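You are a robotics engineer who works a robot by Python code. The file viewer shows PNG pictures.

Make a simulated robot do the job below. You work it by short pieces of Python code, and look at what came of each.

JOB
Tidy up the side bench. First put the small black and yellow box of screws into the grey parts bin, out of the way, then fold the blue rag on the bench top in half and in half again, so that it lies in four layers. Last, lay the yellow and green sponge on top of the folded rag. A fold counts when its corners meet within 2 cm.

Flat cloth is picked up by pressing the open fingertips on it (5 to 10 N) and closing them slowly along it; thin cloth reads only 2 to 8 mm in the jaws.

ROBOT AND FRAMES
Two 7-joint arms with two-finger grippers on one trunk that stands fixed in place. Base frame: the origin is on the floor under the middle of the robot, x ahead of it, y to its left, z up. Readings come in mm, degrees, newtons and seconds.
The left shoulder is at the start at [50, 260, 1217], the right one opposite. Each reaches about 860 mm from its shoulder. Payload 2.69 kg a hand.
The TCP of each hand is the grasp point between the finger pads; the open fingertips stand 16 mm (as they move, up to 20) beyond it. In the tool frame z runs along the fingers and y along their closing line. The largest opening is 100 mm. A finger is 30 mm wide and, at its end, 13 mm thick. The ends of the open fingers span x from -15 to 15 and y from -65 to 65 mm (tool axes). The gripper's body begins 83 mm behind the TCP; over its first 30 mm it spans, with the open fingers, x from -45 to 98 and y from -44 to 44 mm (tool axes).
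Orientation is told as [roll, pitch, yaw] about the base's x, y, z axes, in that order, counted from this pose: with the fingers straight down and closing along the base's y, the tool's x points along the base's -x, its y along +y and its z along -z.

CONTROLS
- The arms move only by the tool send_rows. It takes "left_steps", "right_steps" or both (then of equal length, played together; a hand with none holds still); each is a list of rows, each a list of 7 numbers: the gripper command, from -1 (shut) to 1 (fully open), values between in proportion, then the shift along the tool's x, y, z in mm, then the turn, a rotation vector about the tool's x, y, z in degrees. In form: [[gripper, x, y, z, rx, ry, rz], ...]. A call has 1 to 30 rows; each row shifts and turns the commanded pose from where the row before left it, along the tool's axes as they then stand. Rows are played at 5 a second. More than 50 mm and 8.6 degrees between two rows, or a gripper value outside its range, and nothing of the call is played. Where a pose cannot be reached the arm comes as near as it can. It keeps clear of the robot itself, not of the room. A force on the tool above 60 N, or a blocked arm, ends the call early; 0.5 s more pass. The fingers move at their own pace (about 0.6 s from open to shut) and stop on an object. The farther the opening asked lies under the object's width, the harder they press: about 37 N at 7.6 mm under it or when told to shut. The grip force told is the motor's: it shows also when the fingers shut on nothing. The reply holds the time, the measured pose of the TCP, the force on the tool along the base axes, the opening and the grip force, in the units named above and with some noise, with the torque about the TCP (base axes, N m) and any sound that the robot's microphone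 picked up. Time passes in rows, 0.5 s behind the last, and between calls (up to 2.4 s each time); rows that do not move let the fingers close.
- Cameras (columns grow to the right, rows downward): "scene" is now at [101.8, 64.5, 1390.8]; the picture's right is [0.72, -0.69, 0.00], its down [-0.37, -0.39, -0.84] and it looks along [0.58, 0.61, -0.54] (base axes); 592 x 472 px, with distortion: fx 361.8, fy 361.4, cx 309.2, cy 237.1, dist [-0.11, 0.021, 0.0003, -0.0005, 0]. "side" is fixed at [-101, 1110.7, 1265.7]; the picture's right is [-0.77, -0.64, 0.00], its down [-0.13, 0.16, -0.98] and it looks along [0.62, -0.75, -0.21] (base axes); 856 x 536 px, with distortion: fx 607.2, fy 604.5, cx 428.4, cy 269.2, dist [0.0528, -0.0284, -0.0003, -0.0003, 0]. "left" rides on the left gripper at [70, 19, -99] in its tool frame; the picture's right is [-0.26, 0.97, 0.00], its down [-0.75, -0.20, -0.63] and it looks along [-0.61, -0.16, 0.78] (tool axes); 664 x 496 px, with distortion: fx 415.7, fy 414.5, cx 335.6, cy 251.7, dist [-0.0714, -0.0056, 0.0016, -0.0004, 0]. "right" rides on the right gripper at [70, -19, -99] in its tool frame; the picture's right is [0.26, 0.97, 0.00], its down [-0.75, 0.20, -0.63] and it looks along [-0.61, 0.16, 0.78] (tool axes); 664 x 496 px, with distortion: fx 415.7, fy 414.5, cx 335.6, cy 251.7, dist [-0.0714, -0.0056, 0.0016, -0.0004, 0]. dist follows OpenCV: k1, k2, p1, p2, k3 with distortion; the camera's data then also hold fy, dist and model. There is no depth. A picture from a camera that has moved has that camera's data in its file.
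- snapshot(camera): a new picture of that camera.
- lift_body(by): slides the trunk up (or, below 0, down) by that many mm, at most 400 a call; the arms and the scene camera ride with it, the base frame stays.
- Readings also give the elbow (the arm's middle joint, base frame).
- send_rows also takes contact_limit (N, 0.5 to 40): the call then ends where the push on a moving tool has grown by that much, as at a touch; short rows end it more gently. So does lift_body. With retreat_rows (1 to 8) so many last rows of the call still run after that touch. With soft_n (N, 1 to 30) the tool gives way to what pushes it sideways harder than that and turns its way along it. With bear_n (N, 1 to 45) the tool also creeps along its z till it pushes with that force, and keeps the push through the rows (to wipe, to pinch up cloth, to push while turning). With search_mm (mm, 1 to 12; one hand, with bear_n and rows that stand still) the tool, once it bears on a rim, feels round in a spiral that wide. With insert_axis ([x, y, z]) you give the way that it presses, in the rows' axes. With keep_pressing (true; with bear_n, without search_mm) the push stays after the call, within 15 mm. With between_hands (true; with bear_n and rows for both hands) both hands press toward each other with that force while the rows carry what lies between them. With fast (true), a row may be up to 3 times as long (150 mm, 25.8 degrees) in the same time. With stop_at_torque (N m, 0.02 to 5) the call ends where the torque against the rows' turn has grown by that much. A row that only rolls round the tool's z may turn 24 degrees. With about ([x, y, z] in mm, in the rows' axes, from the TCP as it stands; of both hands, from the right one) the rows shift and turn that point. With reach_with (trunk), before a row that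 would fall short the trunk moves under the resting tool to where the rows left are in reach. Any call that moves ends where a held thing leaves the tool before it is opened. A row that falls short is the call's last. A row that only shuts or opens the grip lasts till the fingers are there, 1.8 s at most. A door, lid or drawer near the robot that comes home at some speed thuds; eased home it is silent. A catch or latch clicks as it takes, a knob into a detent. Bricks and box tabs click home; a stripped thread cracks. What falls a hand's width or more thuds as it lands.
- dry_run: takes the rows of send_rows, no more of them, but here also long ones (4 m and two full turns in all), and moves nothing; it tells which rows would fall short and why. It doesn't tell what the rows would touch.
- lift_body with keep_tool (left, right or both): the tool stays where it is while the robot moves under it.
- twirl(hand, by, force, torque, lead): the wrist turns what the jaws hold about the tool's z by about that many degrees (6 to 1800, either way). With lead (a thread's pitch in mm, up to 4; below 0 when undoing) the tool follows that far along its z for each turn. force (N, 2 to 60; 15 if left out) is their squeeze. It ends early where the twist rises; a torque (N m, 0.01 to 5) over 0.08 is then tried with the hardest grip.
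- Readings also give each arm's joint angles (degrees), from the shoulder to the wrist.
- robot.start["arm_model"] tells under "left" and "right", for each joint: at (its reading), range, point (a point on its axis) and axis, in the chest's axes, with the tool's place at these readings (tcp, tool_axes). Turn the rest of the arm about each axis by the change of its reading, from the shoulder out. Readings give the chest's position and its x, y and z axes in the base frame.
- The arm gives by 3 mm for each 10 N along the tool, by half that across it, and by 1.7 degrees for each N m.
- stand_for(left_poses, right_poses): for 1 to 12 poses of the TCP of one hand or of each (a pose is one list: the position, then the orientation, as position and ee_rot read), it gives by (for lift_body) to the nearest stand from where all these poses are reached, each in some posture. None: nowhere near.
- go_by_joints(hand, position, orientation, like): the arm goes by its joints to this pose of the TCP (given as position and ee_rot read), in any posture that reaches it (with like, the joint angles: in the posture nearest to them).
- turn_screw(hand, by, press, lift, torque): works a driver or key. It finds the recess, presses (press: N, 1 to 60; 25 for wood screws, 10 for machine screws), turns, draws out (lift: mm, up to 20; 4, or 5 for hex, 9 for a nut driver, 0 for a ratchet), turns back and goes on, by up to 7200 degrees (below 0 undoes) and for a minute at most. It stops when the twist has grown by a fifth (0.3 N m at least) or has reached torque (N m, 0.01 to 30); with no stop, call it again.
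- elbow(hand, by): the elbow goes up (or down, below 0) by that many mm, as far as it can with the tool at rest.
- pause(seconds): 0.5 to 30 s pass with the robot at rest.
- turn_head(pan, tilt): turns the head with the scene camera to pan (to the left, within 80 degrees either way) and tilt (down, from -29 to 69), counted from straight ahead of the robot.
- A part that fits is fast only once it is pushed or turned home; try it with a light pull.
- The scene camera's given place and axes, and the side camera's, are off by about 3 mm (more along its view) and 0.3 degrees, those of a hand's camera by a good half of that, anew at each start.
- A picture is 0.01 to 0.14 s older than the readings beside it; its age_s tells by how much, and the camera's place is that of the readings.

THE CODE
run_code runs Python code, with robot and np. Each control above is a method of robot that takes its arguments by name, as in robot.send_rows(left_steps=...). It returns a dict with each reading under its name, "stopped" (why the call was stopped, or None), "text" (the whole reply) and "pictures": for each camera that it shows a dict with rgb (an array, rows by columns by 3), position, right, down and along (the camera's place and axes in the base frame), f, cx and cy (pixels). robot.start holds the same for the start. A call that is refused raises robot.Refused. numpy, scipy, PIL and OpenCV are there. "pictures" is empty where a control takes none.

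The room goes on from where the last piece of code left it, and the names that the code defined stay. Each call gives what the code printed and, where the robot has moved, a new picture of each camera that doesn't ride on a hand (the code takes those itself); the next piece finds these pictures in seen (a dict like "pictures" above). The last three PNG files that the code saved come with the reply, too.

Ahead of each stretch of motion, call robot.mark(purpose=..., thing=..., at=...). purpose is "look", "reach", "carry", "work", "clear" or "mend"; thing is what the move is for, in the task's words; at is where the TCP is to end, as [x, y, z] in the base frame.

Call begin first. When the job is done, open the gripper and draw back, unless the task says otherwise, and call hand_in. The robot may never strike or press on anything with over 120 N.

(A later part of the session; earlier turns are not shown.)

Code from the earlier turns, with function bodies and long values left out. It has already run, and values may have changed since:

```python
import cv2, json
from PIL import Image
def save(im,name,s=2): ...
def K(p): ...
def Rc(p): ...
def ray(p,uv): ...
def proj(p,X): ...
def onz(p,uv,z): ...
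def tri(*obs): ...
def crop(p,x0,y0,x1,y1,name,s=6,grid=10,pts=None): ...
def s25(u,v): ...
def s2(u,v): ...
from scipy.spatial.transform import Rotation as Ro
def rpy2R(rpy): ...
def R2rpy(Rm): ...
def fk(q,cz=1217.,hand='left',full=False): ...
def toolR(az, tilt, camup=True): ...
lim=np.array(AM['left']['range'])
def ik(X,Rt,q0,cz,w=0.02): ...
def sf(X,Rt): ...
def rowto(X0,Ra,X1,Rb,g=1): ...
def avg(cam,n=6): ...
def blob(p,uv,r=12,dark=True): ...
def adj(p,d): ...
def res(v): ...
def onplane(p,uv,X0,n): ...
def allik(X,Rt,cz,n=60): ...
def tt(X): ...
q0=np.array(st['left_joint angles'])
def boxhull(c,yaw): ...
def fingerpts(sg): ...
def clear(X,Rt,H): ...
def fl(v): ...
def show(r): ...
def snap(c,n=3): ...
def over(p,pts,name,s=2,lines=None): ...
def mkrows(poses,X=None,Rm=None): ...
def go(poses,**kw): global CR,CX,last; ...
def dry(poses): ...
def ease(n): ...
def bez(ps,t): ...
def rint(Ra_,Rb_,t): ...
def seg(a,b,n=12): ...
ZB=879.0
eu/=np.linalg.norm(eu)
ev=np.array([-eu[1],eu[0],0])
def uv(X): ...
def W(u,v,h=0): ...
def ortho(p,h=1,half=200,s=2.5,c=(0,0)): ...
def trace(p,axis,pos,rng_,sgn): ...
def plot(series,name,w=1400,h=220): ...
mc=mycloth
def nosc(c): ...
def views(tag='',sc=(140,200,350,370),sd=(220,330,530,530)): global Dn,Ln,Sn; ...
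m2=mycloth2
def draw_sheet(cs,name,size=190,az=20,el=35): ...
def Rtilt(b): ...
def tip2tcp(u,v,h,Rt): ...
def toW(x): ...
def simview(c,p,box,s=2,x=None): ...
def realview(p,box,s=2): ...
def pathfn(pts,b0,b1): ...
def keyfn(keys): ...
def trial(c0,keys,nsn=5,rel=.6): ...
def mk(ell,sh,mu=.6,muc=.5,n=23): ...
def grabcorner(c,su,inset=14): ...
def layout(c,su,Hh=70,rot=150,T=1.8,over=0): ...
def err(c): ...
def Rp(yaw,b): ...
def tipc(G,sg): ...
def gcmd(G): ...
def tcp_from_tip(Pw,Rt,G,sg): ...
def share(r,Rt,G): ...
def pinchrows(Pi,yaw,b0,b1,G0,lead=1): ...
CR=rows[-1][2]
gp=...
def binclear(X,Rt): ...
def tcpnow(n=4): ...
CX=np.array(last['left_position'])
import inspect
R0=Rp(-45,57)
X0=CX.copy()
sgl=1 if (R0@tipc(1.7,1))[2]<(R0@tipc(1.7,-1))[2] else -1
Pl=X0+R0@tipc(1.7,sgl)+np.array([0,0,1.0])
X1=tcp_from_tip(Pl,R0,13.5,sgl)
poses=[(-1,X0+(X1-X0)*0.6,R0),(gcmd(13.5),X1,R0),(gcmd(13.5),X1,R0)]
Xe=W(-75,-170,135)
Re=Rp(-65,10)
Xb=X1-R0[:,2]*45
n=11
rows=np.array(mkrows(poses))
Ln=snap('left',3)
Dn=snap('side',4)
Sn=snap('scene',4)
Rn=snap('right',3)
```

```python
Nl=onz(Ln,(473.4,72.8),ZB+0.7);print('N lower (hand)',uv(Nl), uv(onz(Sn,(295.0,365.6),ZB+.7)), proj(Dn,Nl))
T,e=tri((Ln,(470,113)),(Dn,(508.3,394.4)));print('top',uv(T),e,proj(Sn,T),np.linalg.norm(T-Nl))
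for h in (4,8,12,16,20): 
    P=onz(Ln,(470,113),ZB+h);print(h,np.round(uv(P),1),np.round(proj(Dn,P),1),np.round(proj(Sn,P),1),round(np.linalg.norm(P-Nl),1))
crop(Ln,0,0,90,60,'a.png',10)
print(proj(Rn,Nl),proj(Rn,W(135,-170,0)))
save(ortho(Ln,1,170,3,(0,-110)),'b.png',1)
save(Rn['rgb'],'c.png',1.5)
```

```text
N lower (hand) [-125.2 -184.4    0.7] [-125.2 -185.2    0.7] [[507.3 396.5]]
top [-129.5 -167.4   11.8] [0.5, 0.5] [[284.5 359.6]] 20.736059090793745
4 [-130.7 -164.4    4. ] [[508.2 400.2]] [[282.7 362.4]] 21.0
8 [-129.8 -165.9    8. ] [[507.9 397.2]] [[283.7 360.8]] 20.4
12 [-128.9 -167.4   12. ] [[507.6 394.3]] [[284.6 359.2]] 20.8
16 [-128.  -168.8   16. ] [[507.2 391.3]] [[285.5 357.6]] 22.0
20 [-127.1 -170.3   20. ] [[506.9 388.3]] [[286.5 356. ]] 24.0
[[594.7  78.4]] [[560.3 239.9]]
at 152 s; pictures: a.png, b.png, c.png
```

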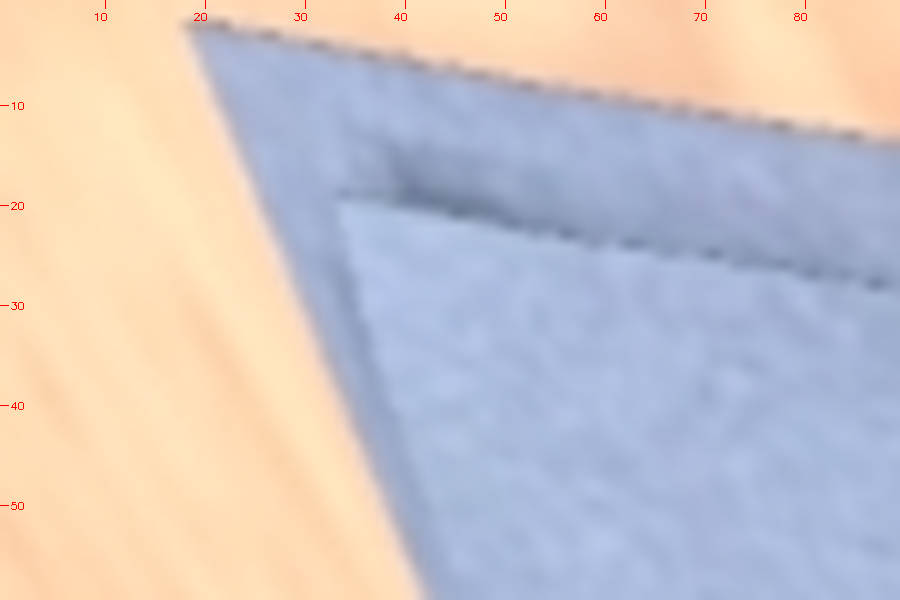

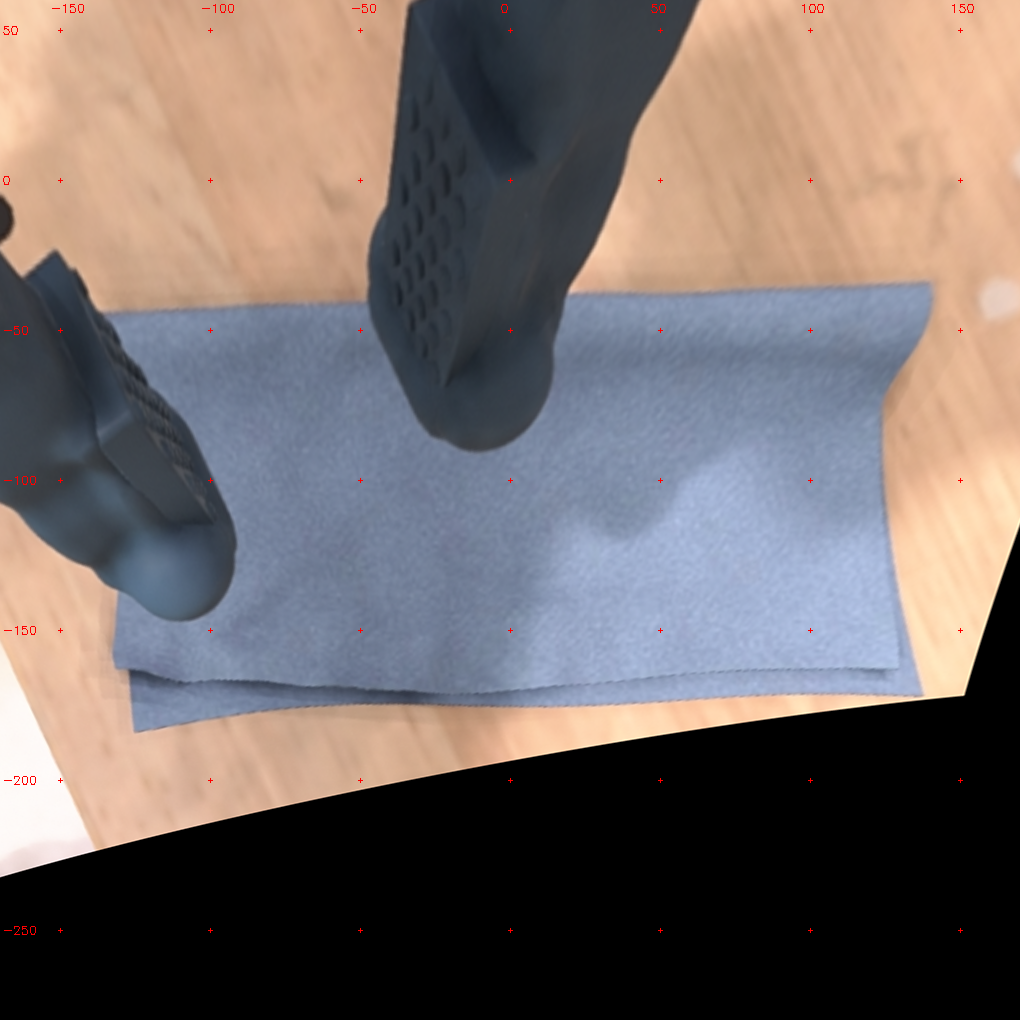

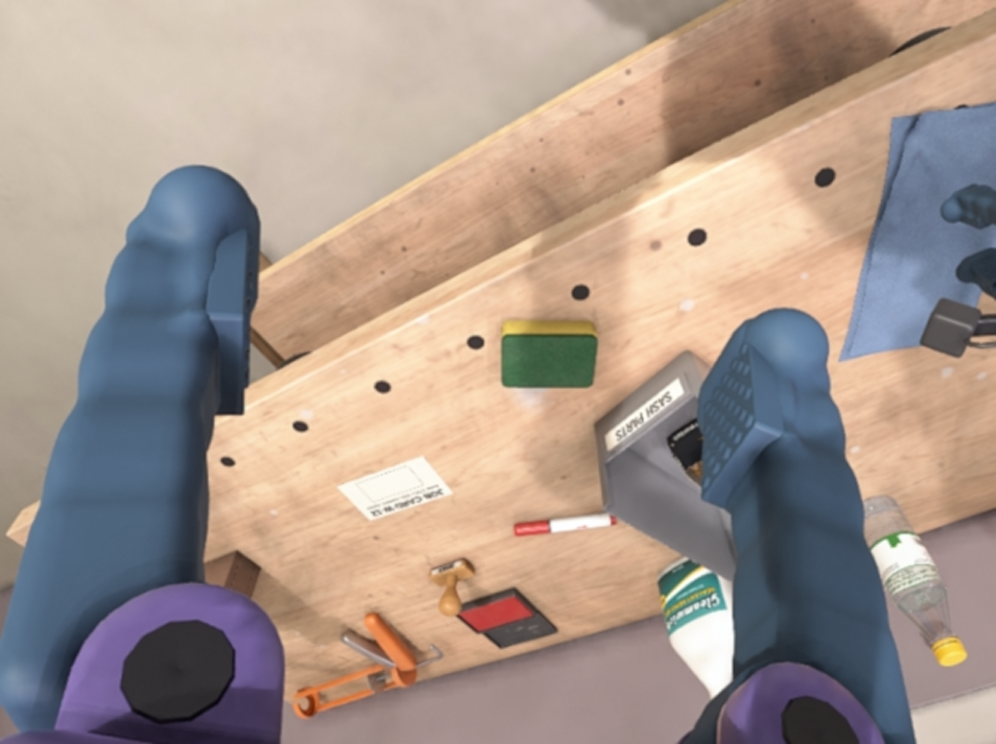

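```python
Fl_=onz(Ln,(17.8,1.2),ZB+.7);print('far low',uv(Fl_),uv(onz(Sn,(343.8,277.3),ZB+.7)))
for h in (2,4,6): print('far top',h,uv(onz(Ln,(33.2,19.3),ZB+h)))
import os; print(os.cpu_count())
```

```text
far low [ 138.2 -172.2    0.7] [ 136.2 -172.3    0.7]
far top 2 [ 128.6 -163.2    2. ]
far top 4 [ 126.8 -164.     4. ]
far top 6 [ 124.9 -164.7    6. ]

from mycloth import *
2
at 152 s; pictures: none, as the robot has not moved
```

```python
import copy,time
def folded(n=23,ell=15,shear=.1,short=8,mu=.45,muc=.6):
    c=m2.Cloth2(n,ell,shear,mu,muc);p=c.rest;r=9.
    s0=short/2-np.pi*r/2
    s=p[:,1];v=np.where(s<s0,s,np.where(s<s0+np.pi*r,s0+r*np.sin((s-s0)/r),s0-(s-s0-np.pi*r)))
    h=np.where(s<s0,0,np.where(s<s0+np.pi*r,r*(1-np.cos((s-s0)/r)),np.maximum(3,2*r-(s-s0-np.pi*r)*.25)))
    c.x=np.c_[p[:,0],v,h];c.run(1.0);c.snap();return c
t0=time.time();cf=folded();print(time.time()-t0,np.round(cf.corners(),1),cf.x[:,2].max(),cf.x[:,1].max())
def report(c):
    n=c.n;k=c.corners();d=[np.linalg.norm(k[i]-k[j]) for i in range(4) for j in range(i)]
    m1,m2_=c.x[n//2],c.x[n*(n-1)+n//2]
    print('  corners',np.round(k).tolist(),'max',round(max(d)),'mids',np.round(m1),np.round(m2_),'hmax',round(c.x[:,2].max()))
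def mk(c0,vo,uo=5,gap=48,ang=0,bias=0.):
    c=copy.deepcopy(c0);off=(c0.corners()[3][1]-c0.corners()[2][1])
    lay=(lambda p:p,lambda p:np.array([p[0],-p[1]+off]))
    if ang==0: pa=(131-uo-gap,-131+vo);pb=(131-uo,-131+vo)
    else:
        y=np.array([np.cos(np.radians(ang)),np.sin(np.radians(ang))]);ce=np.array([131-uo,-131+vo]);pa=ce-y*gap/2;pb=ce+y*gap/2
    c.pinch2(pa,pb,14,bias,lay);return c
t0=time.time();cA=mk(cf,50);print(time.time()-t0,cA.g0);report(cA)
```

```text
3.60913348197937 [[-131.  -130.8    0. ]
 [-131.  -123.9    2.5]
 [ 131.  -130.8    0. ]
 [ 131.  -123.9    2.5]] 10.091097423250485 0.3323352910458722
3.2530319690704346 [ 85.  -80.8   0. ]
  corners [[-131.0, -131.0, 0.0], [-132.0, -125.0, 2.0], [101.0, -131.0, 0.0], [101.0, -123.0, 3.0]] max 233 mids [-131.    0.    0.] [130. -11.   0.] hmax 22
at 152 s; pictures: none, as the robot has not moved
```

```python
t0=time.time()
def folded(n=33,ell=17,shear=.1,short=9,mu=.4,muc=.6):
    c=m2.Cloth2(n,ell,shear,mu,muc);p=c.rest;r=9.;c.dt=3e-4;c.th=2.0
    s0=short/2-np.pi*r/2
    s=p[:,1];v=np.where(s<s0,s,np.where(s<s0+np.pi*r,s0+r*np.sin((s-s0)/r),s0-(s-s0-np.pi*r)))
    h=np.where(s<s0,0,np.where(s<s0+np.pi*r,r*(1-np.cos((s-s0)/r)),np.maximum(3,2*r-(s-s0-np.pi*r)*.25)))
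    c.x=np.c_[p[:,0],v,h];c.run(.6);c.snap();return c
cf=folded();print(time.time()-t0);report(cf);print(np.round(cf.x.reshape(33,33,3)[16,10:26,1:],1).tolist())
cA=mk(cf,55,bias=.5);print(time.time()-t0,cA.g0);report(cA)
Image.fromarray(np.hstack([mc.draw(cA.T,cA.x,450,az,el) for az,el in((20,35),(-90,89),(110,20))])).save('a.png')
```

```text
5.199872732162476
  corners [[-131.0, -131.0, 0.0], [-131.0, -121.0, 2.0], [131.0, -131.0, 0.0], [131.0, -121.0, 2.0]] max 262 mids [-131.   -0.    2.] [131.  -0.   2.] hmax 13
[[-49.1, 0.0], [-40.9, 0.0], [-32.7, 0.0], [-24.5, 0.0], [-16.3, 0.0], [-8.1, 0.2], [-0.2, 2.5], [-1.0, 10.5], [-8.5, 13.2], [-16.3, 10.6], [-23.6, 6.9], [-31.2, 3.9], [-39.2, 2.1], [-47.4, 1.9], [-55.6, 2.0], [-63.7, 2.0]]
11.146985530853271 [102. -76.   0.]
  corners [[-122.0, -133.0, 0.0], [-118.0, -124.0, 2.0], [135.0, -124.0, 0.0], [132.0, -114.0, 2.0]] max 257 mids [-125.   -3.    4.] [137.  -6.   0.] hmax 22
at 152 s; pictures: a.png
```

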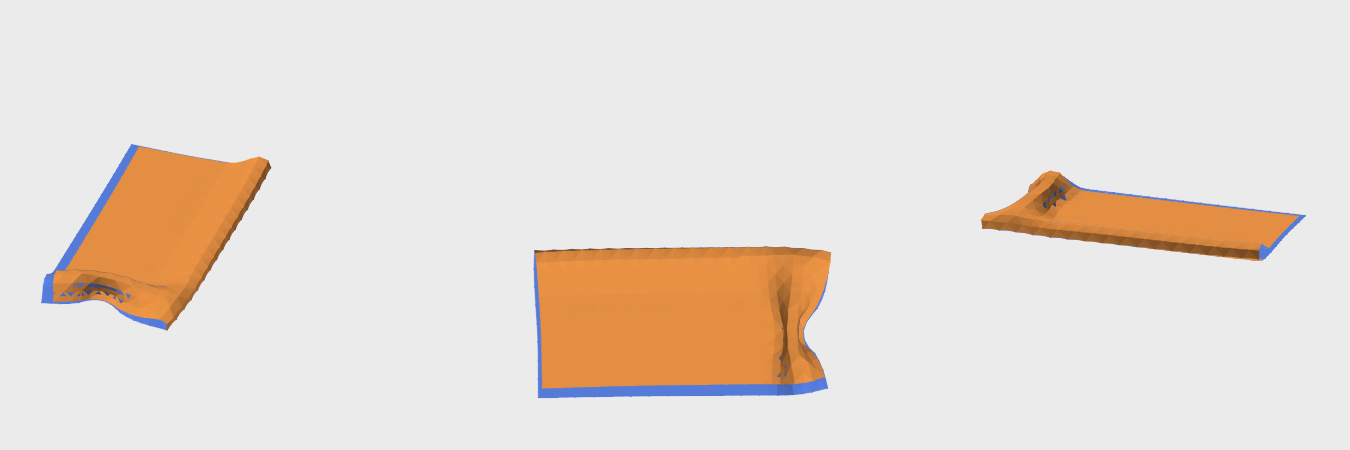

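```python
from scipy.interpolate import PchipInterpolator
def trial2(c0,keys,nsn=5,rel=.6):
    c=copy.deepcopy(c0);c.frames=c.frames[:1];k=np.array(keys,float);f=PchipInterpolator(k[:,0],k[:,1:]);T=k[-1,0]
    def g(t):
        u,v,h,b,yaw=f(t*T);return np.array([u,v,h]),Ro.from_euler('yz',[-b,yaw],degrees=True).as_matrix()
    c.carry(g,T,nsn);report(c);c.run(rel);c.snap();report(c);return c
t0=time.time()
def keys(c,H=90,b=55,ue=-76,he=14):
    u0,v0,_=c.g0
    return [(0,u0,v0,0,0,0),(.5,u0-30,v0,H*.6,10,0),(1.0,5,v0,H,25,0),(1.6,ue+22,v0,H*.55,b*.85,0),(2.1,ue,v0,he,b,0),(2.3,ue,v0,he,b,0)]
r1=trial2(cA,keys(cA));print(time.time()-t0)
cB=mk(cf,38,bias=.5);r2=trial2(cB,keys(cB));print(time.time()-t0)
def sheet2(cs,name,size=260,views=((-60,25),(110,18))):
    rows=[]
    for c in cs:
        for az,el in views: rows.append(np.hstack([mc.draw(c.T,f-[0,-65,30],size,az,el)[40:-40,20:-20] for f in c.frames[1:]]+[mc.draw(c.T,c.frames[-1]-[0,-65,0],size,-90,89)[40:-40,20:-20]]))
    Image.fromarray(np.vstack(rows)).save(name)
sheet2([r1,r2],'a.png')
```

```text
corners [[-122.0, -133.0, 0.0], [-122.0, -117.0, 2.0], [-64.0, -130.0, 14.0], [-67.0, -121.0, 19.0]] max 61 mids [-126.   -3.    0.] [-54.  -4.  19.] hmax 32
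  corners [[-122.0, -133.0, 0.0], [-123.0, -117.0, 1.0], [-124.0, -139.0, 0.0], [-134.0, -123.0, 0.0]] max 22 mids [-126.   -2.    0.] [-135.   -9.    3.] hmax 15
18.322992086410522
  corners [[-121.0, -135.0, 0.0], [-120.0, -130.0, 2.0], [-66.0, -130.0, 14.0], [-69.0, -120.0, 19.0]] max 57 mids [-128.   -4.    0.] [-65.  -1.  15.] hmax 31
  corners [[-121.0, -135.0, 0.0], [-119.0, -131.0, 2.0], [-124.0, -137.0, 2.0], [-133.0, -120.0, 0.0]] max 20 mids [-128.   -3.   -0.] [-134.   -7.    8.] hmax 15
46.80790185928345
at 152 s; pictures: a.png
```

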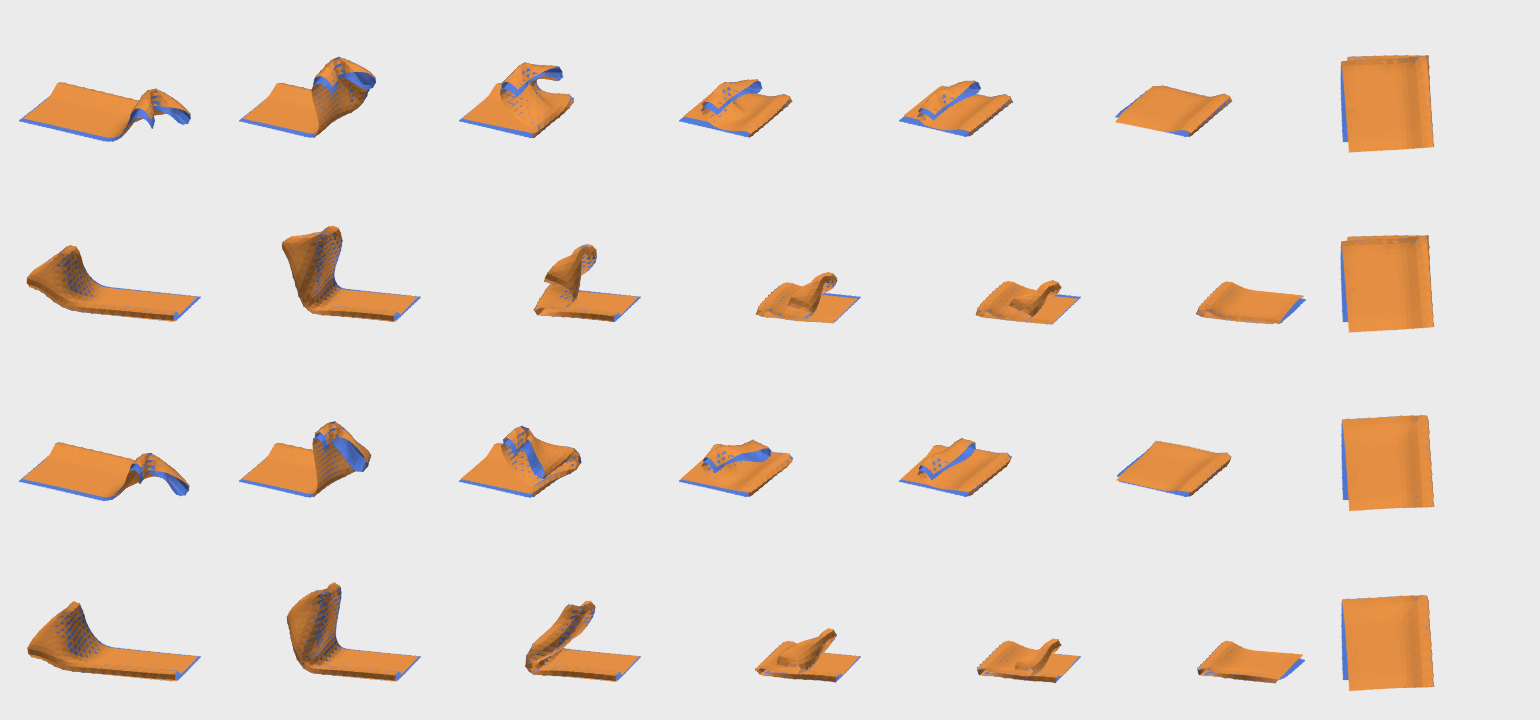

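```python
import multiprocessing as mp,io,contextlib
t0=time.time()
cf=folded(ell=20);report(cf)
def job(a):
    vo,bias,H,ue,gap=a
    with contextlib.redirect_stdout(io.StringIO()) as s:
        c=mk(cf,vo,bias=bias,gap=gap);report(c);r=trial2(c,keys(c,H=H,b=50,ue=ue))
    return s.getvalue(),r.frames
args=[(38,.5,90,-70,48),(55,.5,90,-70,48),(38,0,85,-80,48),(55,0,85,-80,48)]
with mp.get_context('fork').Pool(2) as P_: res=P_.map(job,args)
for a,(s,fr) in zip(args,res): print(a);print(s)
class O: pass
def objs(res):
    o=[]
    for s,fr in res: q=O();q.T=cf.T;q.frames=fr;o.append(q)
    return o
sheet2(objs(res),'a.png',views=((110,18),));print(time.time()-t0)
```

```text
corners [[-131.0, -131.0, 0.0], [-131.0, -121.0, 2.0], [131.0, -131.0, 0.0], [131.0, -121.0, 2.0]] max 262 mids [-131.   -1.    3.] [131.  -1.   3.] hmax 16
Traceback (most recent call last):
  File "code80", line 10, in <module>
    with mp.get_context('fork').Pool(2) as P_: res=P_.map(job,args)
                                                   ~~~~~~^^^^^^^^^^
_pickle.PicklingError: Can't pickle <function job at 0x7f781ab104a0>: attribute lookup job on __main__ failed
at 152 s; pictures: none, as the robot has not moved
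```

```python
def pmap(fn,args):
    ctx=mp.get_context('fork');out=[]
    for i in range(0,len(args),2):
        ps=[]
        for a in args[i:i+2]:
            r,w=ctx.Pipe(False)
            def tgt(a=a,w=w): w.send(fn(a));w.close();os._exit(0)
            p=ctx.Process(target=tgt);p.start();ps.append((p,r))
        for p,r in ps: out.append(r.recv());p.join()
    return out
t0=time.time();res=pmap(job,args)
for a,(s,fr) in zip(args,res): print(a);print(s)
class O: pass
def objs(res):
    o=[]
    for s,fr in res: q=O();q.T=cf.T;q.frames=fr;o.append(q)
    return o
sheet2(objs(res),'a.png',views=((110,18),));print(time.time()-t0)
```

```text
(38, 0.5, 90, -70, 48)
  corners [[-120.0, -134.0, 0.0], [-117.0, -126.0, 2.0], [126.0, -128.0, -0.0], [122.0, -118.0, 3.0]] max 246 mids [-128.   -5.    6.] [134.  -3.   1.] hmax 23
  corners [[-122.0, -134.0, 0.0], [-124.0, -119.0, 2.0], [-58.0, -130.0, 17.0], [-60.0, -119.0, 22.0]] max 69 mids [-129.   -4.   -0.] [-59.  -0.  24.] hmax 34
  corners [[-122.0, -134.0, 0.0], [-125.0, -118.0, 1.0], [-118.0, -138.0, 1.0], [-126.0, -122.0, 3.0]] max 21 mids [-129.   -4.   -0.] [-128.   -8.    6.] hmax 18

(55, 0.5, 90, -70, 48)
  corners [[-122.0, -133.0, 0.0], [-118.0, -124.0, 2.0], [134.0, -125.0, 0.0], [132.0, -114.0, 2.0]] max 256 mids [-125.   -3.    5.] [136.  -5.   1.] hmax 22
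  corners [[-122.0, -133.0, 0.0], [-123.0, -119.0, 2.0], [-55.0, -130.0, 19.0], [-57.0, -119.0, 23.0]] max 71 mids [-127.   -2.    0.] [-53.  -3.  30.] hmax 39
  corners [[-122.0, -133.0, 0.0], [-124.0, -117.0, 1.0], [-118.0, -140.0, 0.0], [-127.0, -124.0, 2.0]] max 23 mids [-127.   -2.    0.] [-129.   -9.    5.] hmax 18

(38, 0, 85, -80, 48)
  corners [[-131.0, -131.0, 0.0], [-132.0, -120.0, 2.0], [109.0, -128.0, 0.0], [104.0, -118.0, 2.0]] max 241 mids [-131.   -0.    3.] [131.  -9.   2.] hmax 23
  corners [[-131.0, -131.0, 0.0], [-135.0, -114.0, 2.0], [-68.0, -129.0, 13.0], [-71.0, -120.0, 20.0]] max 69 mids [-132.   -0.    0.] [-66.  -1.  25.] hmax 35
  corners [[-131.0, -131.0, 0.0], [-135.0, -115.0, 1.0], [-128.0, -138.0, 0.0], [-135.0, -122.0, 2.0]] max 24 mids [-132.   -0.    0.] [-136.   -8.    6.] hmax 18

(55, 0, 85, -80, 48)
  corners [[-131.0, -131.0, 0.0], [-132.0, -120.0, 2.0], [123.0, -121.0, 0.0], [118.0, -112.0, 3.0]] max 255 mids [-131.   -0.    3.] [131. -11.   2.] hmax 23
  corners [[-131.0, -131.0, 0.0], [-134.0, -115.0, 2.0], [-64.0, -129.0, 17.0], [-68.0, -120.0, 22.0]] max 73 mids [-132.   -0.    0.] [-60.  -3.  30.] hmax 39
  corners [[-131.0, -131.0, 0.0], [-134.0, -115.0, 1.0], [-129.0, -137.0, 0.0], [-136.0, -121.0, 2.0]] max 23 mids [-132.   -0.    0.] [-136.   -7.    6.] hmax 18

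59.3166720867157
at 152 s; pictures: a.png
```

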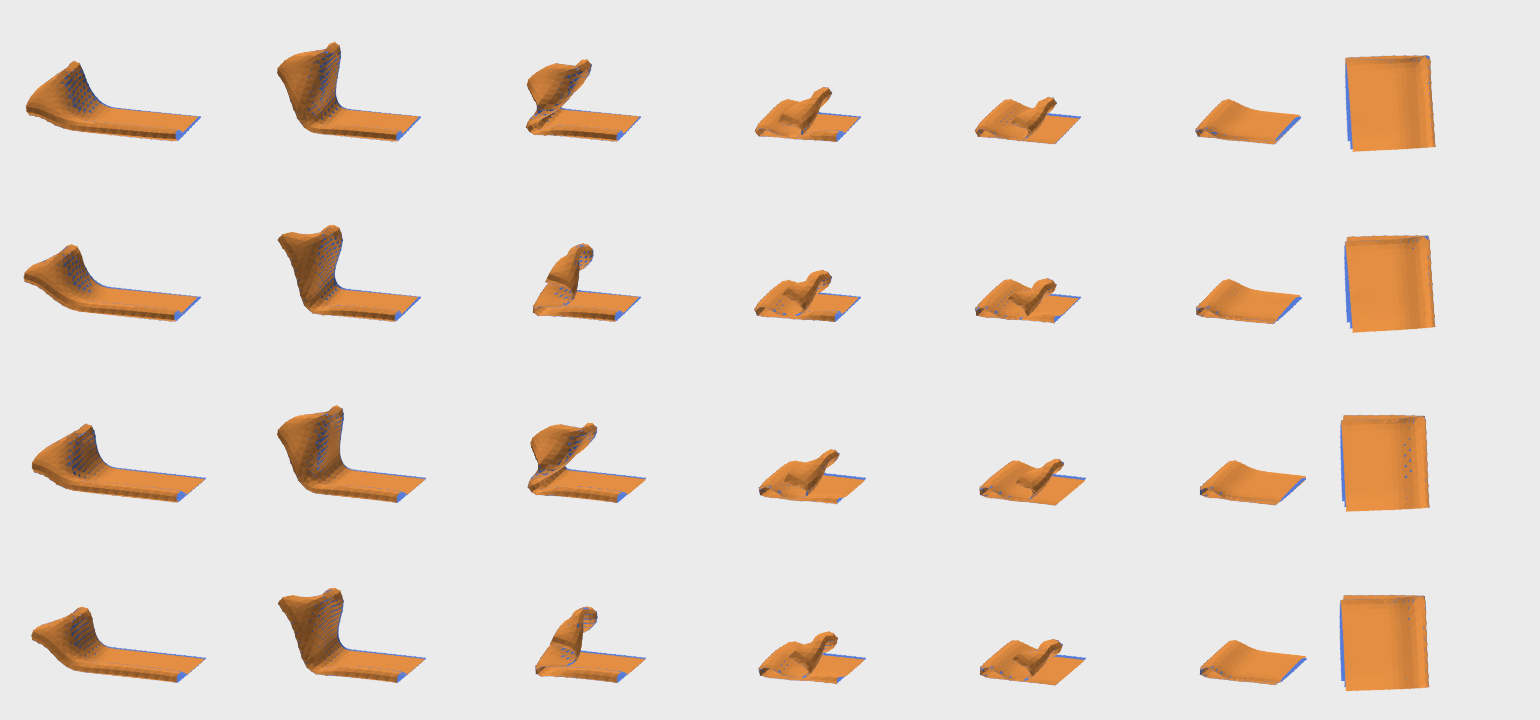

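```python
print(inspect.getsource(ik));print(gp.min(0),gp.max(0))
am=robot.start['arm_model']['left']
print([j['range'] for j in (am['joints'] if 'joints' in am else am)] if True else '')
Rq=Rp(-90,0);print(np.round(Rq.T@eu,2),np.round(Rq.T@ev,2))
for u in (96,105): print(u,binclear(W(u,-125,22),Rq),binclear(W(u,-125,60),Rq))
q0=np.array(last['left_joint angles'])
print(ik(W(96,-125,22),Rq,q0,1222,1) if False else '')
ps=[(gcmd(32),W(96,-125,55),Rq),(gcmd(32),W(96,-125,22),Rq),(-1,tip2tcp(70,-126,55,Rp(-90,10)),Rp(-90,10)),(-1,tip2tcp(5,-128,92,Rp(-90,25)),Rp(-90,25)),(-1,tip2tcp(-50,-130,55,Rp(-90,43)),Rp(-90,43)),(-1,tip2tcp(-76,-130,20,Rp(-90,50)),Rp(-90,50)),(-1,tip2tcp(-116,-130,58,Rp(-90,50)),Rp(-90,50))]
dry(ps)
```

```text
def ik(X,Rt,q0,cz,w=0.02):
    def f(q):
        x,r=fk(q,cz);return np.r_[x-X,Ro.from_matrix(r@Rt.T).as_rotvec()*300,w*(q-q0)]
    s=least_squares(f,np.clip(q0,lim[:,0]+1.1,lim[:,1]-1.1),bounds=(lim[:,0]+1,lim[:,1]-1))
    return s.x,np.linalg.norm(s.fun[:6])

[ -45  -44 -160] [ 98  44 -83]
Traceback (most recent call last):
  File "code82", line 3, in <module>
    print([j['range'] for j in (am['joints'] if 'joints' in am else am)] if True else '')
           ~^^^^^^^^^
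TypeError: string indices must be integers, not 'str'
at 152 s; pictures: none, as the robot has not moved
```

```python
print(lim.tolist())
Rq=Rp(-90,0);print(np.round(Rq.T@eu,2),np.round(Rq.T@ev,2))
for u in (96,105): print(u,binclear(W(u,-125,22),Rq),binclear(W(u,-125,60),Rq))
ps=[(gcmd(32),W(96,-125,55),Rq),(gcmd(32),W(96,-125,22),Rq),(-1,tip2tcp(70,-126,55,Rp(-90,10)),Rp(-90,10)),(-1,tip2tcp(5,-128,92,Rp(-90,25)),Rp(-90,25)),(-1,tip2tcp(-50,-130,55,Rp(-90,43)),Rp(-90,43)),(-1,tip2tcp(-76,-130,20,Rp(-90,50)),Rp(-90,50)),(-1,tip2tcp(-116,-130,58,Rp(-90,50)),Rp(-90,50))]
q=np.array(last['left_joint angles'])
for g,X,Rt in ps:
    q,e=ik(X,Rt,q,1222.8);print(np.round(q),round(e,1))
dry(ps)
```

```text
[[-66.0, 170.0], [-23.0, 147.0], [-147.0, 147.0], [2.0, 144.0], [-164.0, 164.0], [-115.0, 115.0], [-172.0, 172.0]]
[ 0. -1.  0.] [-1. -0.  0.]
96 84.72861071321157 86.6194982286953
105 78.3823876961995 80.42262555374157
[  93.   59. -111.   70.  -82.   74.  -60.] 0.0
[  89.   57. -111.   68.  -82.   70.  -60.] 0.0
[  96.   69. -110.   89.  -95.   68.  -48.] 0.0
[  98.   85. -108.  118. -116.   67.  -30.] 0.0
[  90.   93. -119.  135. -158.   59.   -3.] 0.0
[ 115.  102. -146.  137. -163.   56.   -9.] 43.0
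[ 119.  118. -146.  143. -163.   57.  -23.] 35.8
left hand would fall short: row 6, 7 (row 6: joint 3, 5 at its end (1 is at the shoulder); short by 34.0 mm and 5.0 degrees; no clear posture reaches the last pose from here; it does with the tool turned by [-3.0, -12.0, -8.0] degrees about the base axes; with reach_with the robot looks for a place from which the rows are in reach)
at 152 s; pictures: scene, side
```

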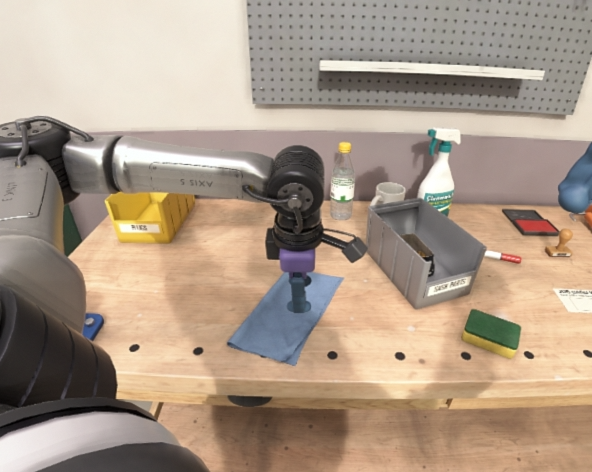

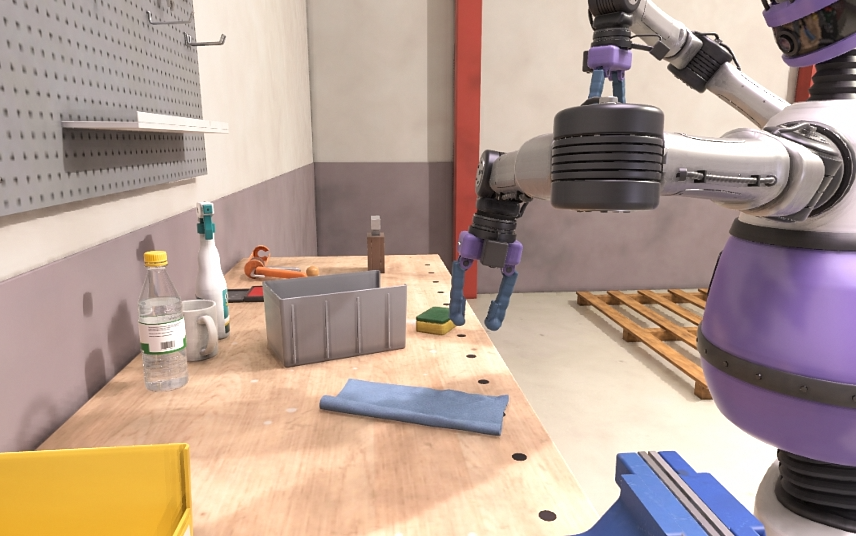

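```python
from scipy.optimize import least_squares
def best(X,Rt,cz,seeds):
    out=[]
    mid=lim.mean(1);half=(lim[:,1]-lim[:,0])/2
    for s0 in seeds:
        def f(q):
            x,r=fk(q,cz);m=half-abs(q-mid)
            return np.r_[x-X,Ro.from_matrix(r@Rt.T).as_rotvec()*300,0.03*np.maximum(0,25-m)]
        s=least_squares(f,np.clip(s0,lim[:,0]+1.1,lim[:,1]-1.1),bounds=(lim[:,0]+.5,lim[:,1]-.5))
        out.append((np.linalg.norm(s.fun[:6])>1,-(half-abs(s.x-mid)).min(),np.linalg.norm(s.fun[:6]),s.x))
    out.sort(key=lambda t:(t[0],t[1] if not t[0] else t[2]));return out[0]
seeds=[np.array(s,float) for s in([90,93,-119,135,-158,59,-3],[112,78,-116,124,-98,84,1],[120,110,-100,135,-120,50,-30],[100,130,-60,135,-120,40,-60])]
for cz in (1260,1222,1150,1080):
    for ue in (-76,-50):
        for b in (30,40,50):
            bad,m,e,q=best(tip2tcp(ue,-130,20,Rp(-90,b)),Rp(-90,b),cz,seeds);print(cz,ue,b,'err',round(e,1),'margin',round(-m),np.round(q))
```

```text
1260 -76 30 err 0.0 margin 15 [ -23.   78.   -7.  129. -149.   62.  -17.]
1260 -76 40 err 4.6 margin 1 [ -31.   49.    8.  131. -163.   66.  -39.]
1260 -76 50 err 11.8 margin 1 [  -8.  -22.   43.  131. -163.   65. -122.]
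1260 -50 30 err 0.0 margin 19 [   1.   82.  -31.  124. -145.   59.  -15.]
1260 -50 40 err 0.0 margin 1 [ -26.   58.    1.  127. -163.   64.  -31.]
1260 -50 50 err 17.4 margin 1 [ -10.  -13.   38.  127. -163.   64. -113.]
1222 -76 30 err 0.0 margin 12 [  93.   92. -122.  132. -143.   60.  -11.]
1222 -76 40 err 0.0 margin 1 [  86.   92. -122.  136. -163.   59.    2.]
1222 -76 50 err 41.5 margin 1 [ 115.  102. -146.  137. -163.   57.   -8.]
1222 -50 30 err 0.0 margin 16 [  -3.   87.  -22.  128. -139.   60.  -15.]
1222 -50 40 err 0.0 margin 7 [ -28.   67.    5.  131. -157.   66.  -24.]
1222 -50 50 err 36.0 margin 1 [ 114.   94. -146.  133. -163.   56.   -2.]
1150 -76 30 err 0.0 margin 7 [   1.  108.  -24.  137. -128.   53.   -6.]
1150 -76 40 err 0.0 margin 2 [ 103.  100. -122.  142. -146.   66.  -13.]
1150 -76 50 err 5.9 margin 1 [ 123.  108. -146.  143. -163.   65.  -14.]
1150 -50 30 err 0.0 margin 12 [   0.  101.  -19.  132. -126.   58.  -14.]
1150 -50 40 err 0.0 margin 7 [ 104.   97. -122.  137. -144.   64.  -14.]
1150 -50 50 err 0.1 margin 1 [ 114.  100. -139.  140. -163.   63.   -6.]
1080 -76 30 err 0.0 margin 6 [  22.  108.  -28.  138. -112.   62.  -19.]
1080 -76 40 err 3.9 margin 1 [   8.  123.  -27.  143. -133.   46.    6.]
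1080 -76 50 err 26.0 margin 1 [   6.  120.  -31.  143. -153.   48.   17.]
1080 -50 30 err 0.0 margin 11 [  15.  105.  -20.  133. -111.   63.  -21.]
1080 -50 40 err 0.0 margin 5 [  14.  112.  -27.  139. -129.   54.   -6.]
1080 -50 50 err 2.5 margin 1 [  24.  107.  -42.  143. -149.   57.    3.]
at 152 s; pictures: none, as the robot has not moved
```

```python
X0,R0=CX.copy(),CR.copy();Xh=W(96,-125,55)
poses=[(gcmd(33),bez([X0,X0+eu*70+ev*18,Xh+np.array([0,0,50]),Xh],t),rint(R0,Rq,min(1,t*1.15))) for t in ease(9)]
print(min(binclear(X,Rt) for g,X,Rt in poses))
robot.mark(purpose='reach',thing='blue rag',at=fl(W(96,-125,22)))
go(poses)
views()
```

```text
85.72011125395808
stopped None; time 153.9; left_position [544.5, 496.9, 933.5]; left_ee_rot [0.0, 0.1, 110.4]; left_wrist_force [0.4, 0.3, -0.2]; left_ft_torque [0.03, 0.0, 0.03]; left_finger_gap 32.8; left_gripper_force 0.1; left_joint angles [97.8, 58.0, -117.4, 70.6, -78.6, 71.8, -59.7]; left_elbow [238.3, 526.4, 1234.1]; chest position [-0.1, -0.2, 1216.5]; ["left joints allow a turn about the tool's z of: [110.0, -230.0]"]
at 154 s; pictures: scene, side, a.png, b.png, c.png
```

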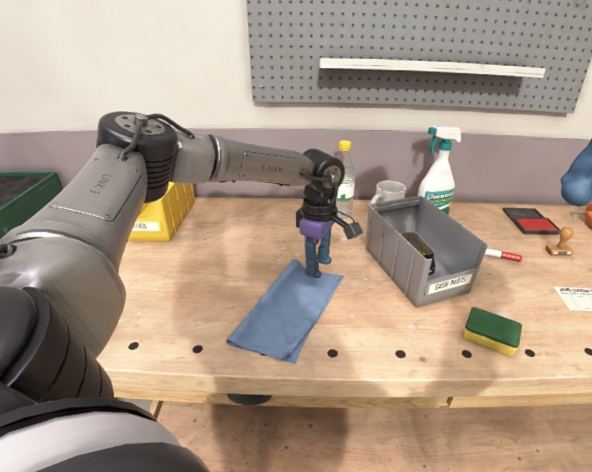

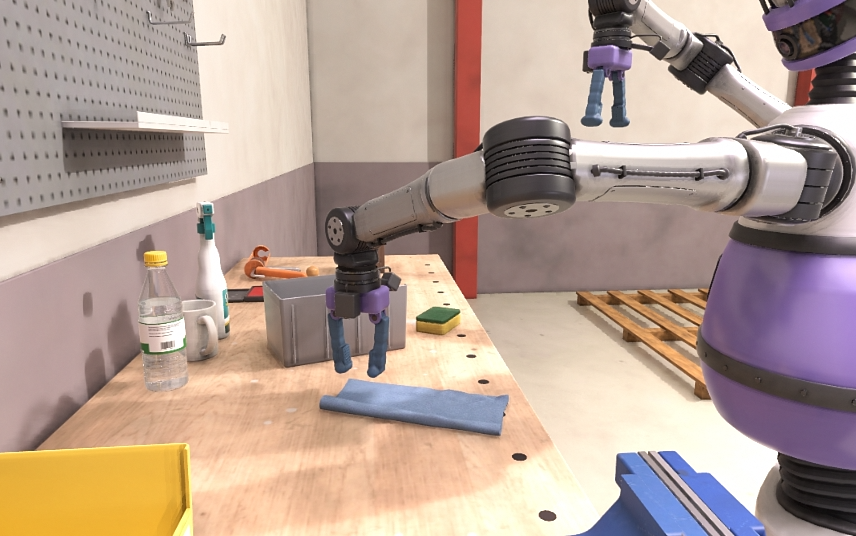

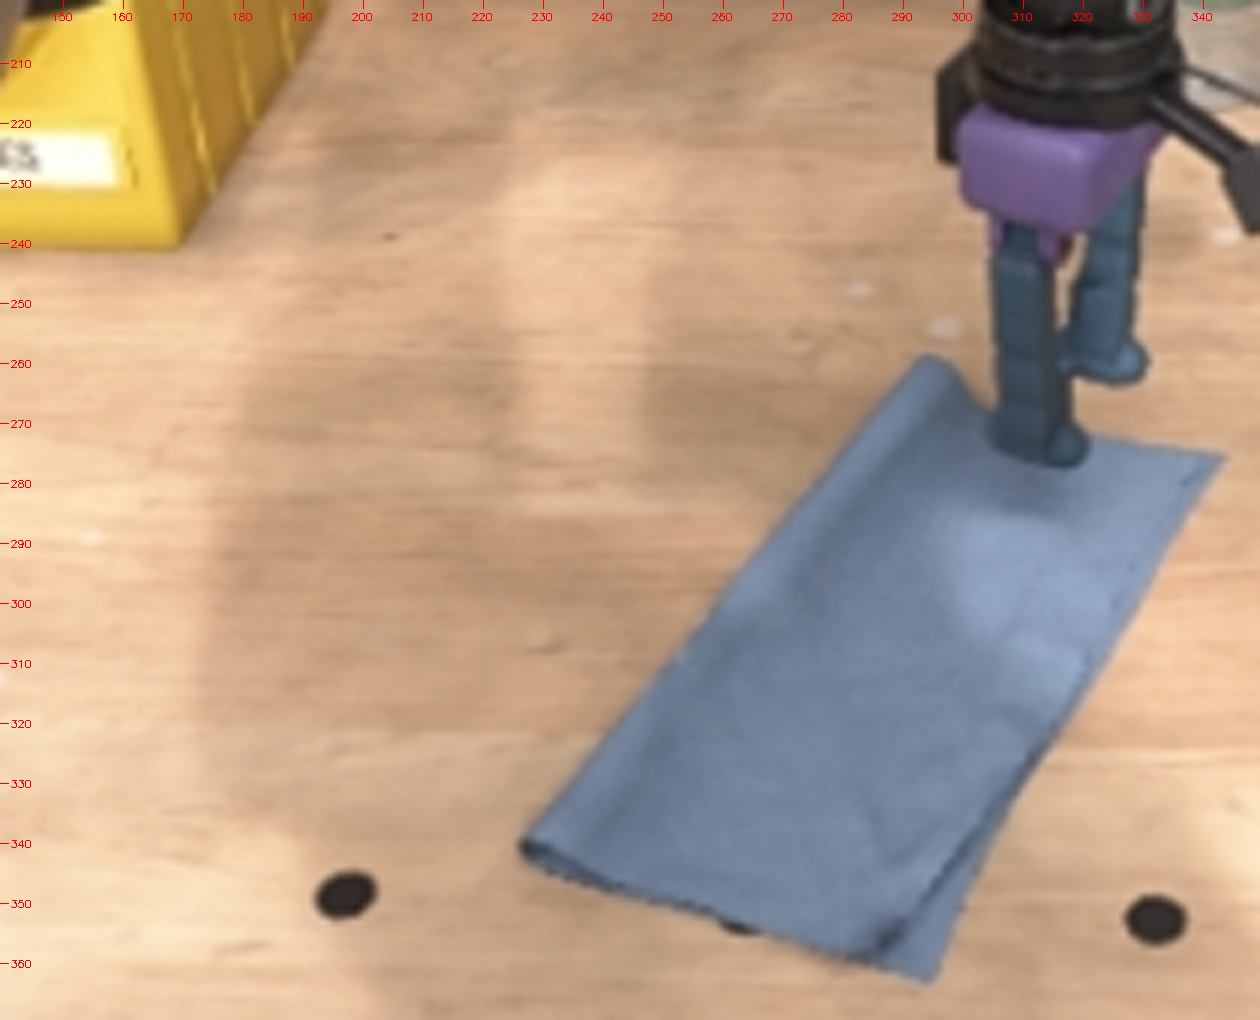

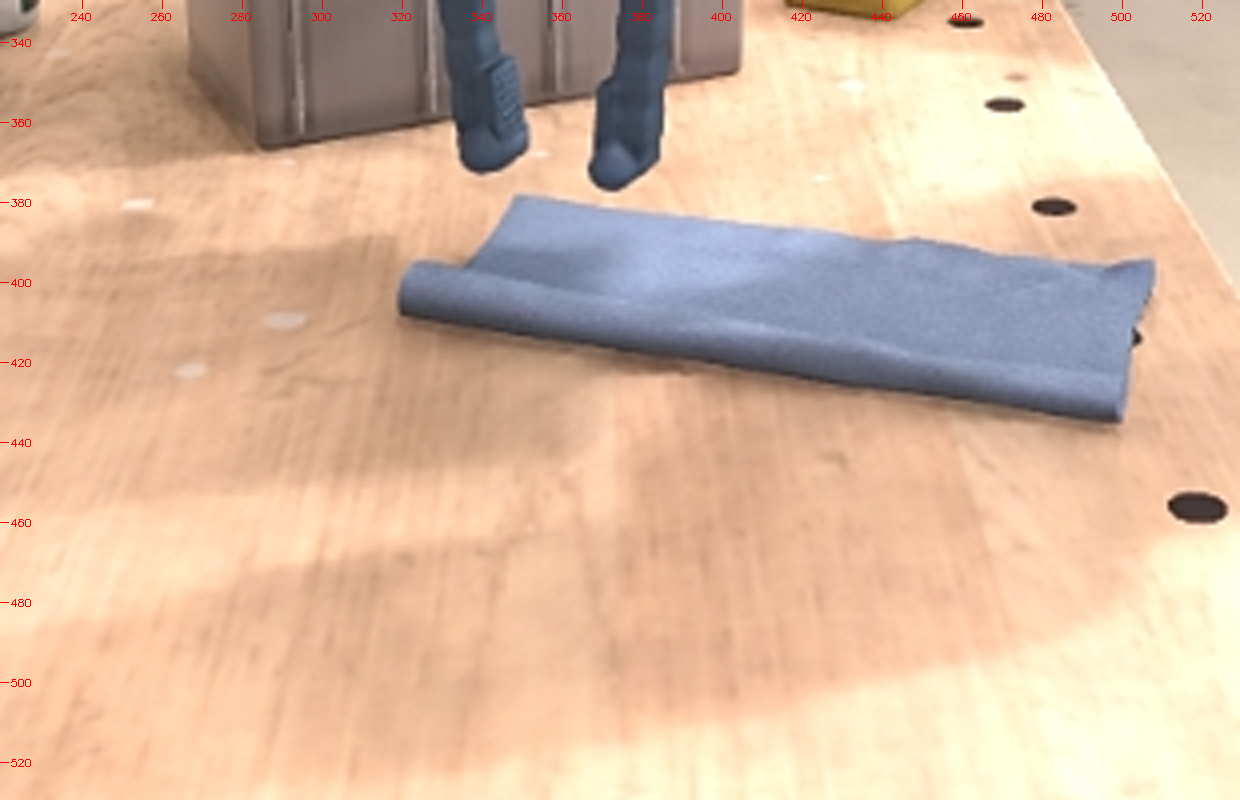

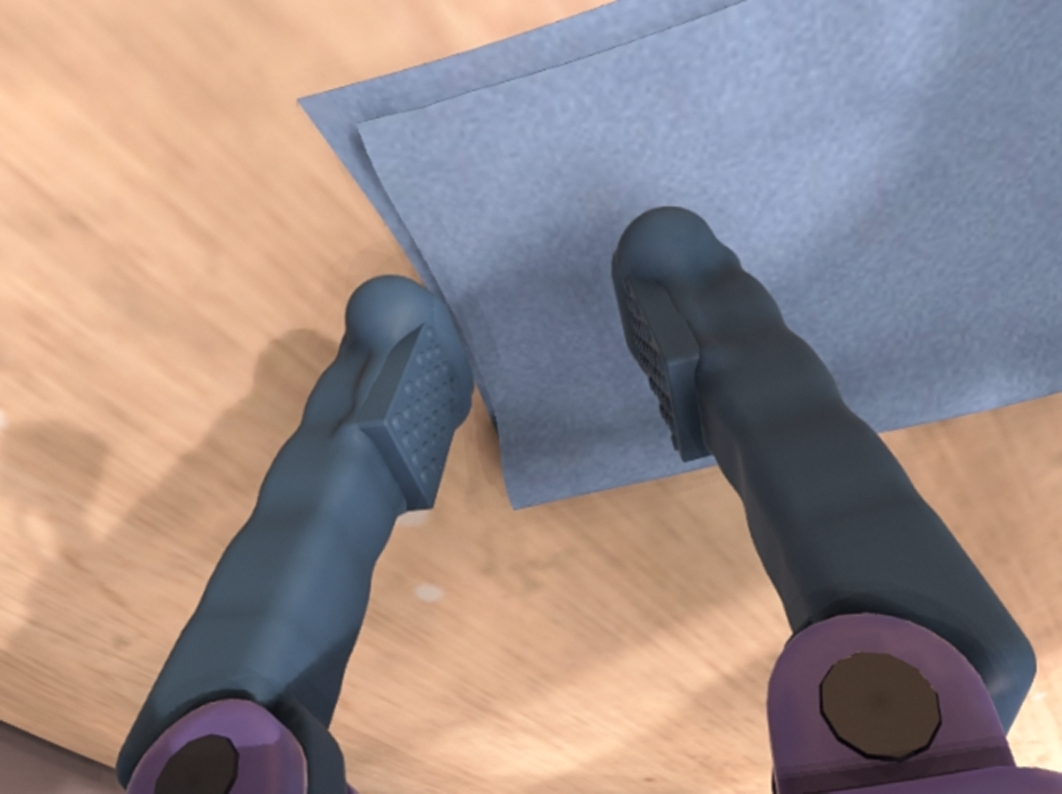

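```python
Ln=snap('left',3)
for nm,p,hs in (('Flow',(298,99),(.7,)),('Ftop',(358,124),(2,4,6)),('topedge',(420,255),(1.5,4)),('topedge2',(450,310),(1.5,4)),('lowedge',(405,252),(.7,)),('tube',(513,509),(15,20))):
    for h in hs: print(nm,h,np.round(uv(onz(Ln,(p[0]/1.6-.2,p[1]/1.6-.2),ZB+h)),1))
im=ortho(Ln,1.5,70,7,(105,-125))
for sg in (1,-1):
    for dv in (-8,8):
        P=uv(W(96,-125+dv,22)+Rq@tipc(33,sg));cv2.circle(im,(int((P[0]-105+70)*7),int((70-(P[1]+125))*7)),5,(255,255,0),-1)
save(im,'a.png',1)
save(ortho(Sn,1.5,170,3,(0,-110)),'b.png',1)
print(uv(np.array(last['left_position'])))
```

```text
Flow 0.7 [ 138.1 -173.1    0.7]
Ftop 2 [ 127.  -164.5    2. ]
Ftop 4 [ 126.3 -164.9    4. ]
Ftop 6 [ 125.7 -165.3    6. ]
topedge 1.5 [ 125.2 -130.3    1.5]
topedge 4 [ 124.5 -131.3    4. ]
topedge2 1.5 [ 123.3 -113.1    1.5]
topedge2 4 [ 122.5 -114.4    4. ]
lowedge 0.7 [ 128.9 -131.7    0.7]
tube 15 [124.4 -48.   15. ]
tube 20 [122.7 -53.2  20. ]
[  95.4 -126.4   54.5]
at 154 s; pictures: a.png, b.png
```

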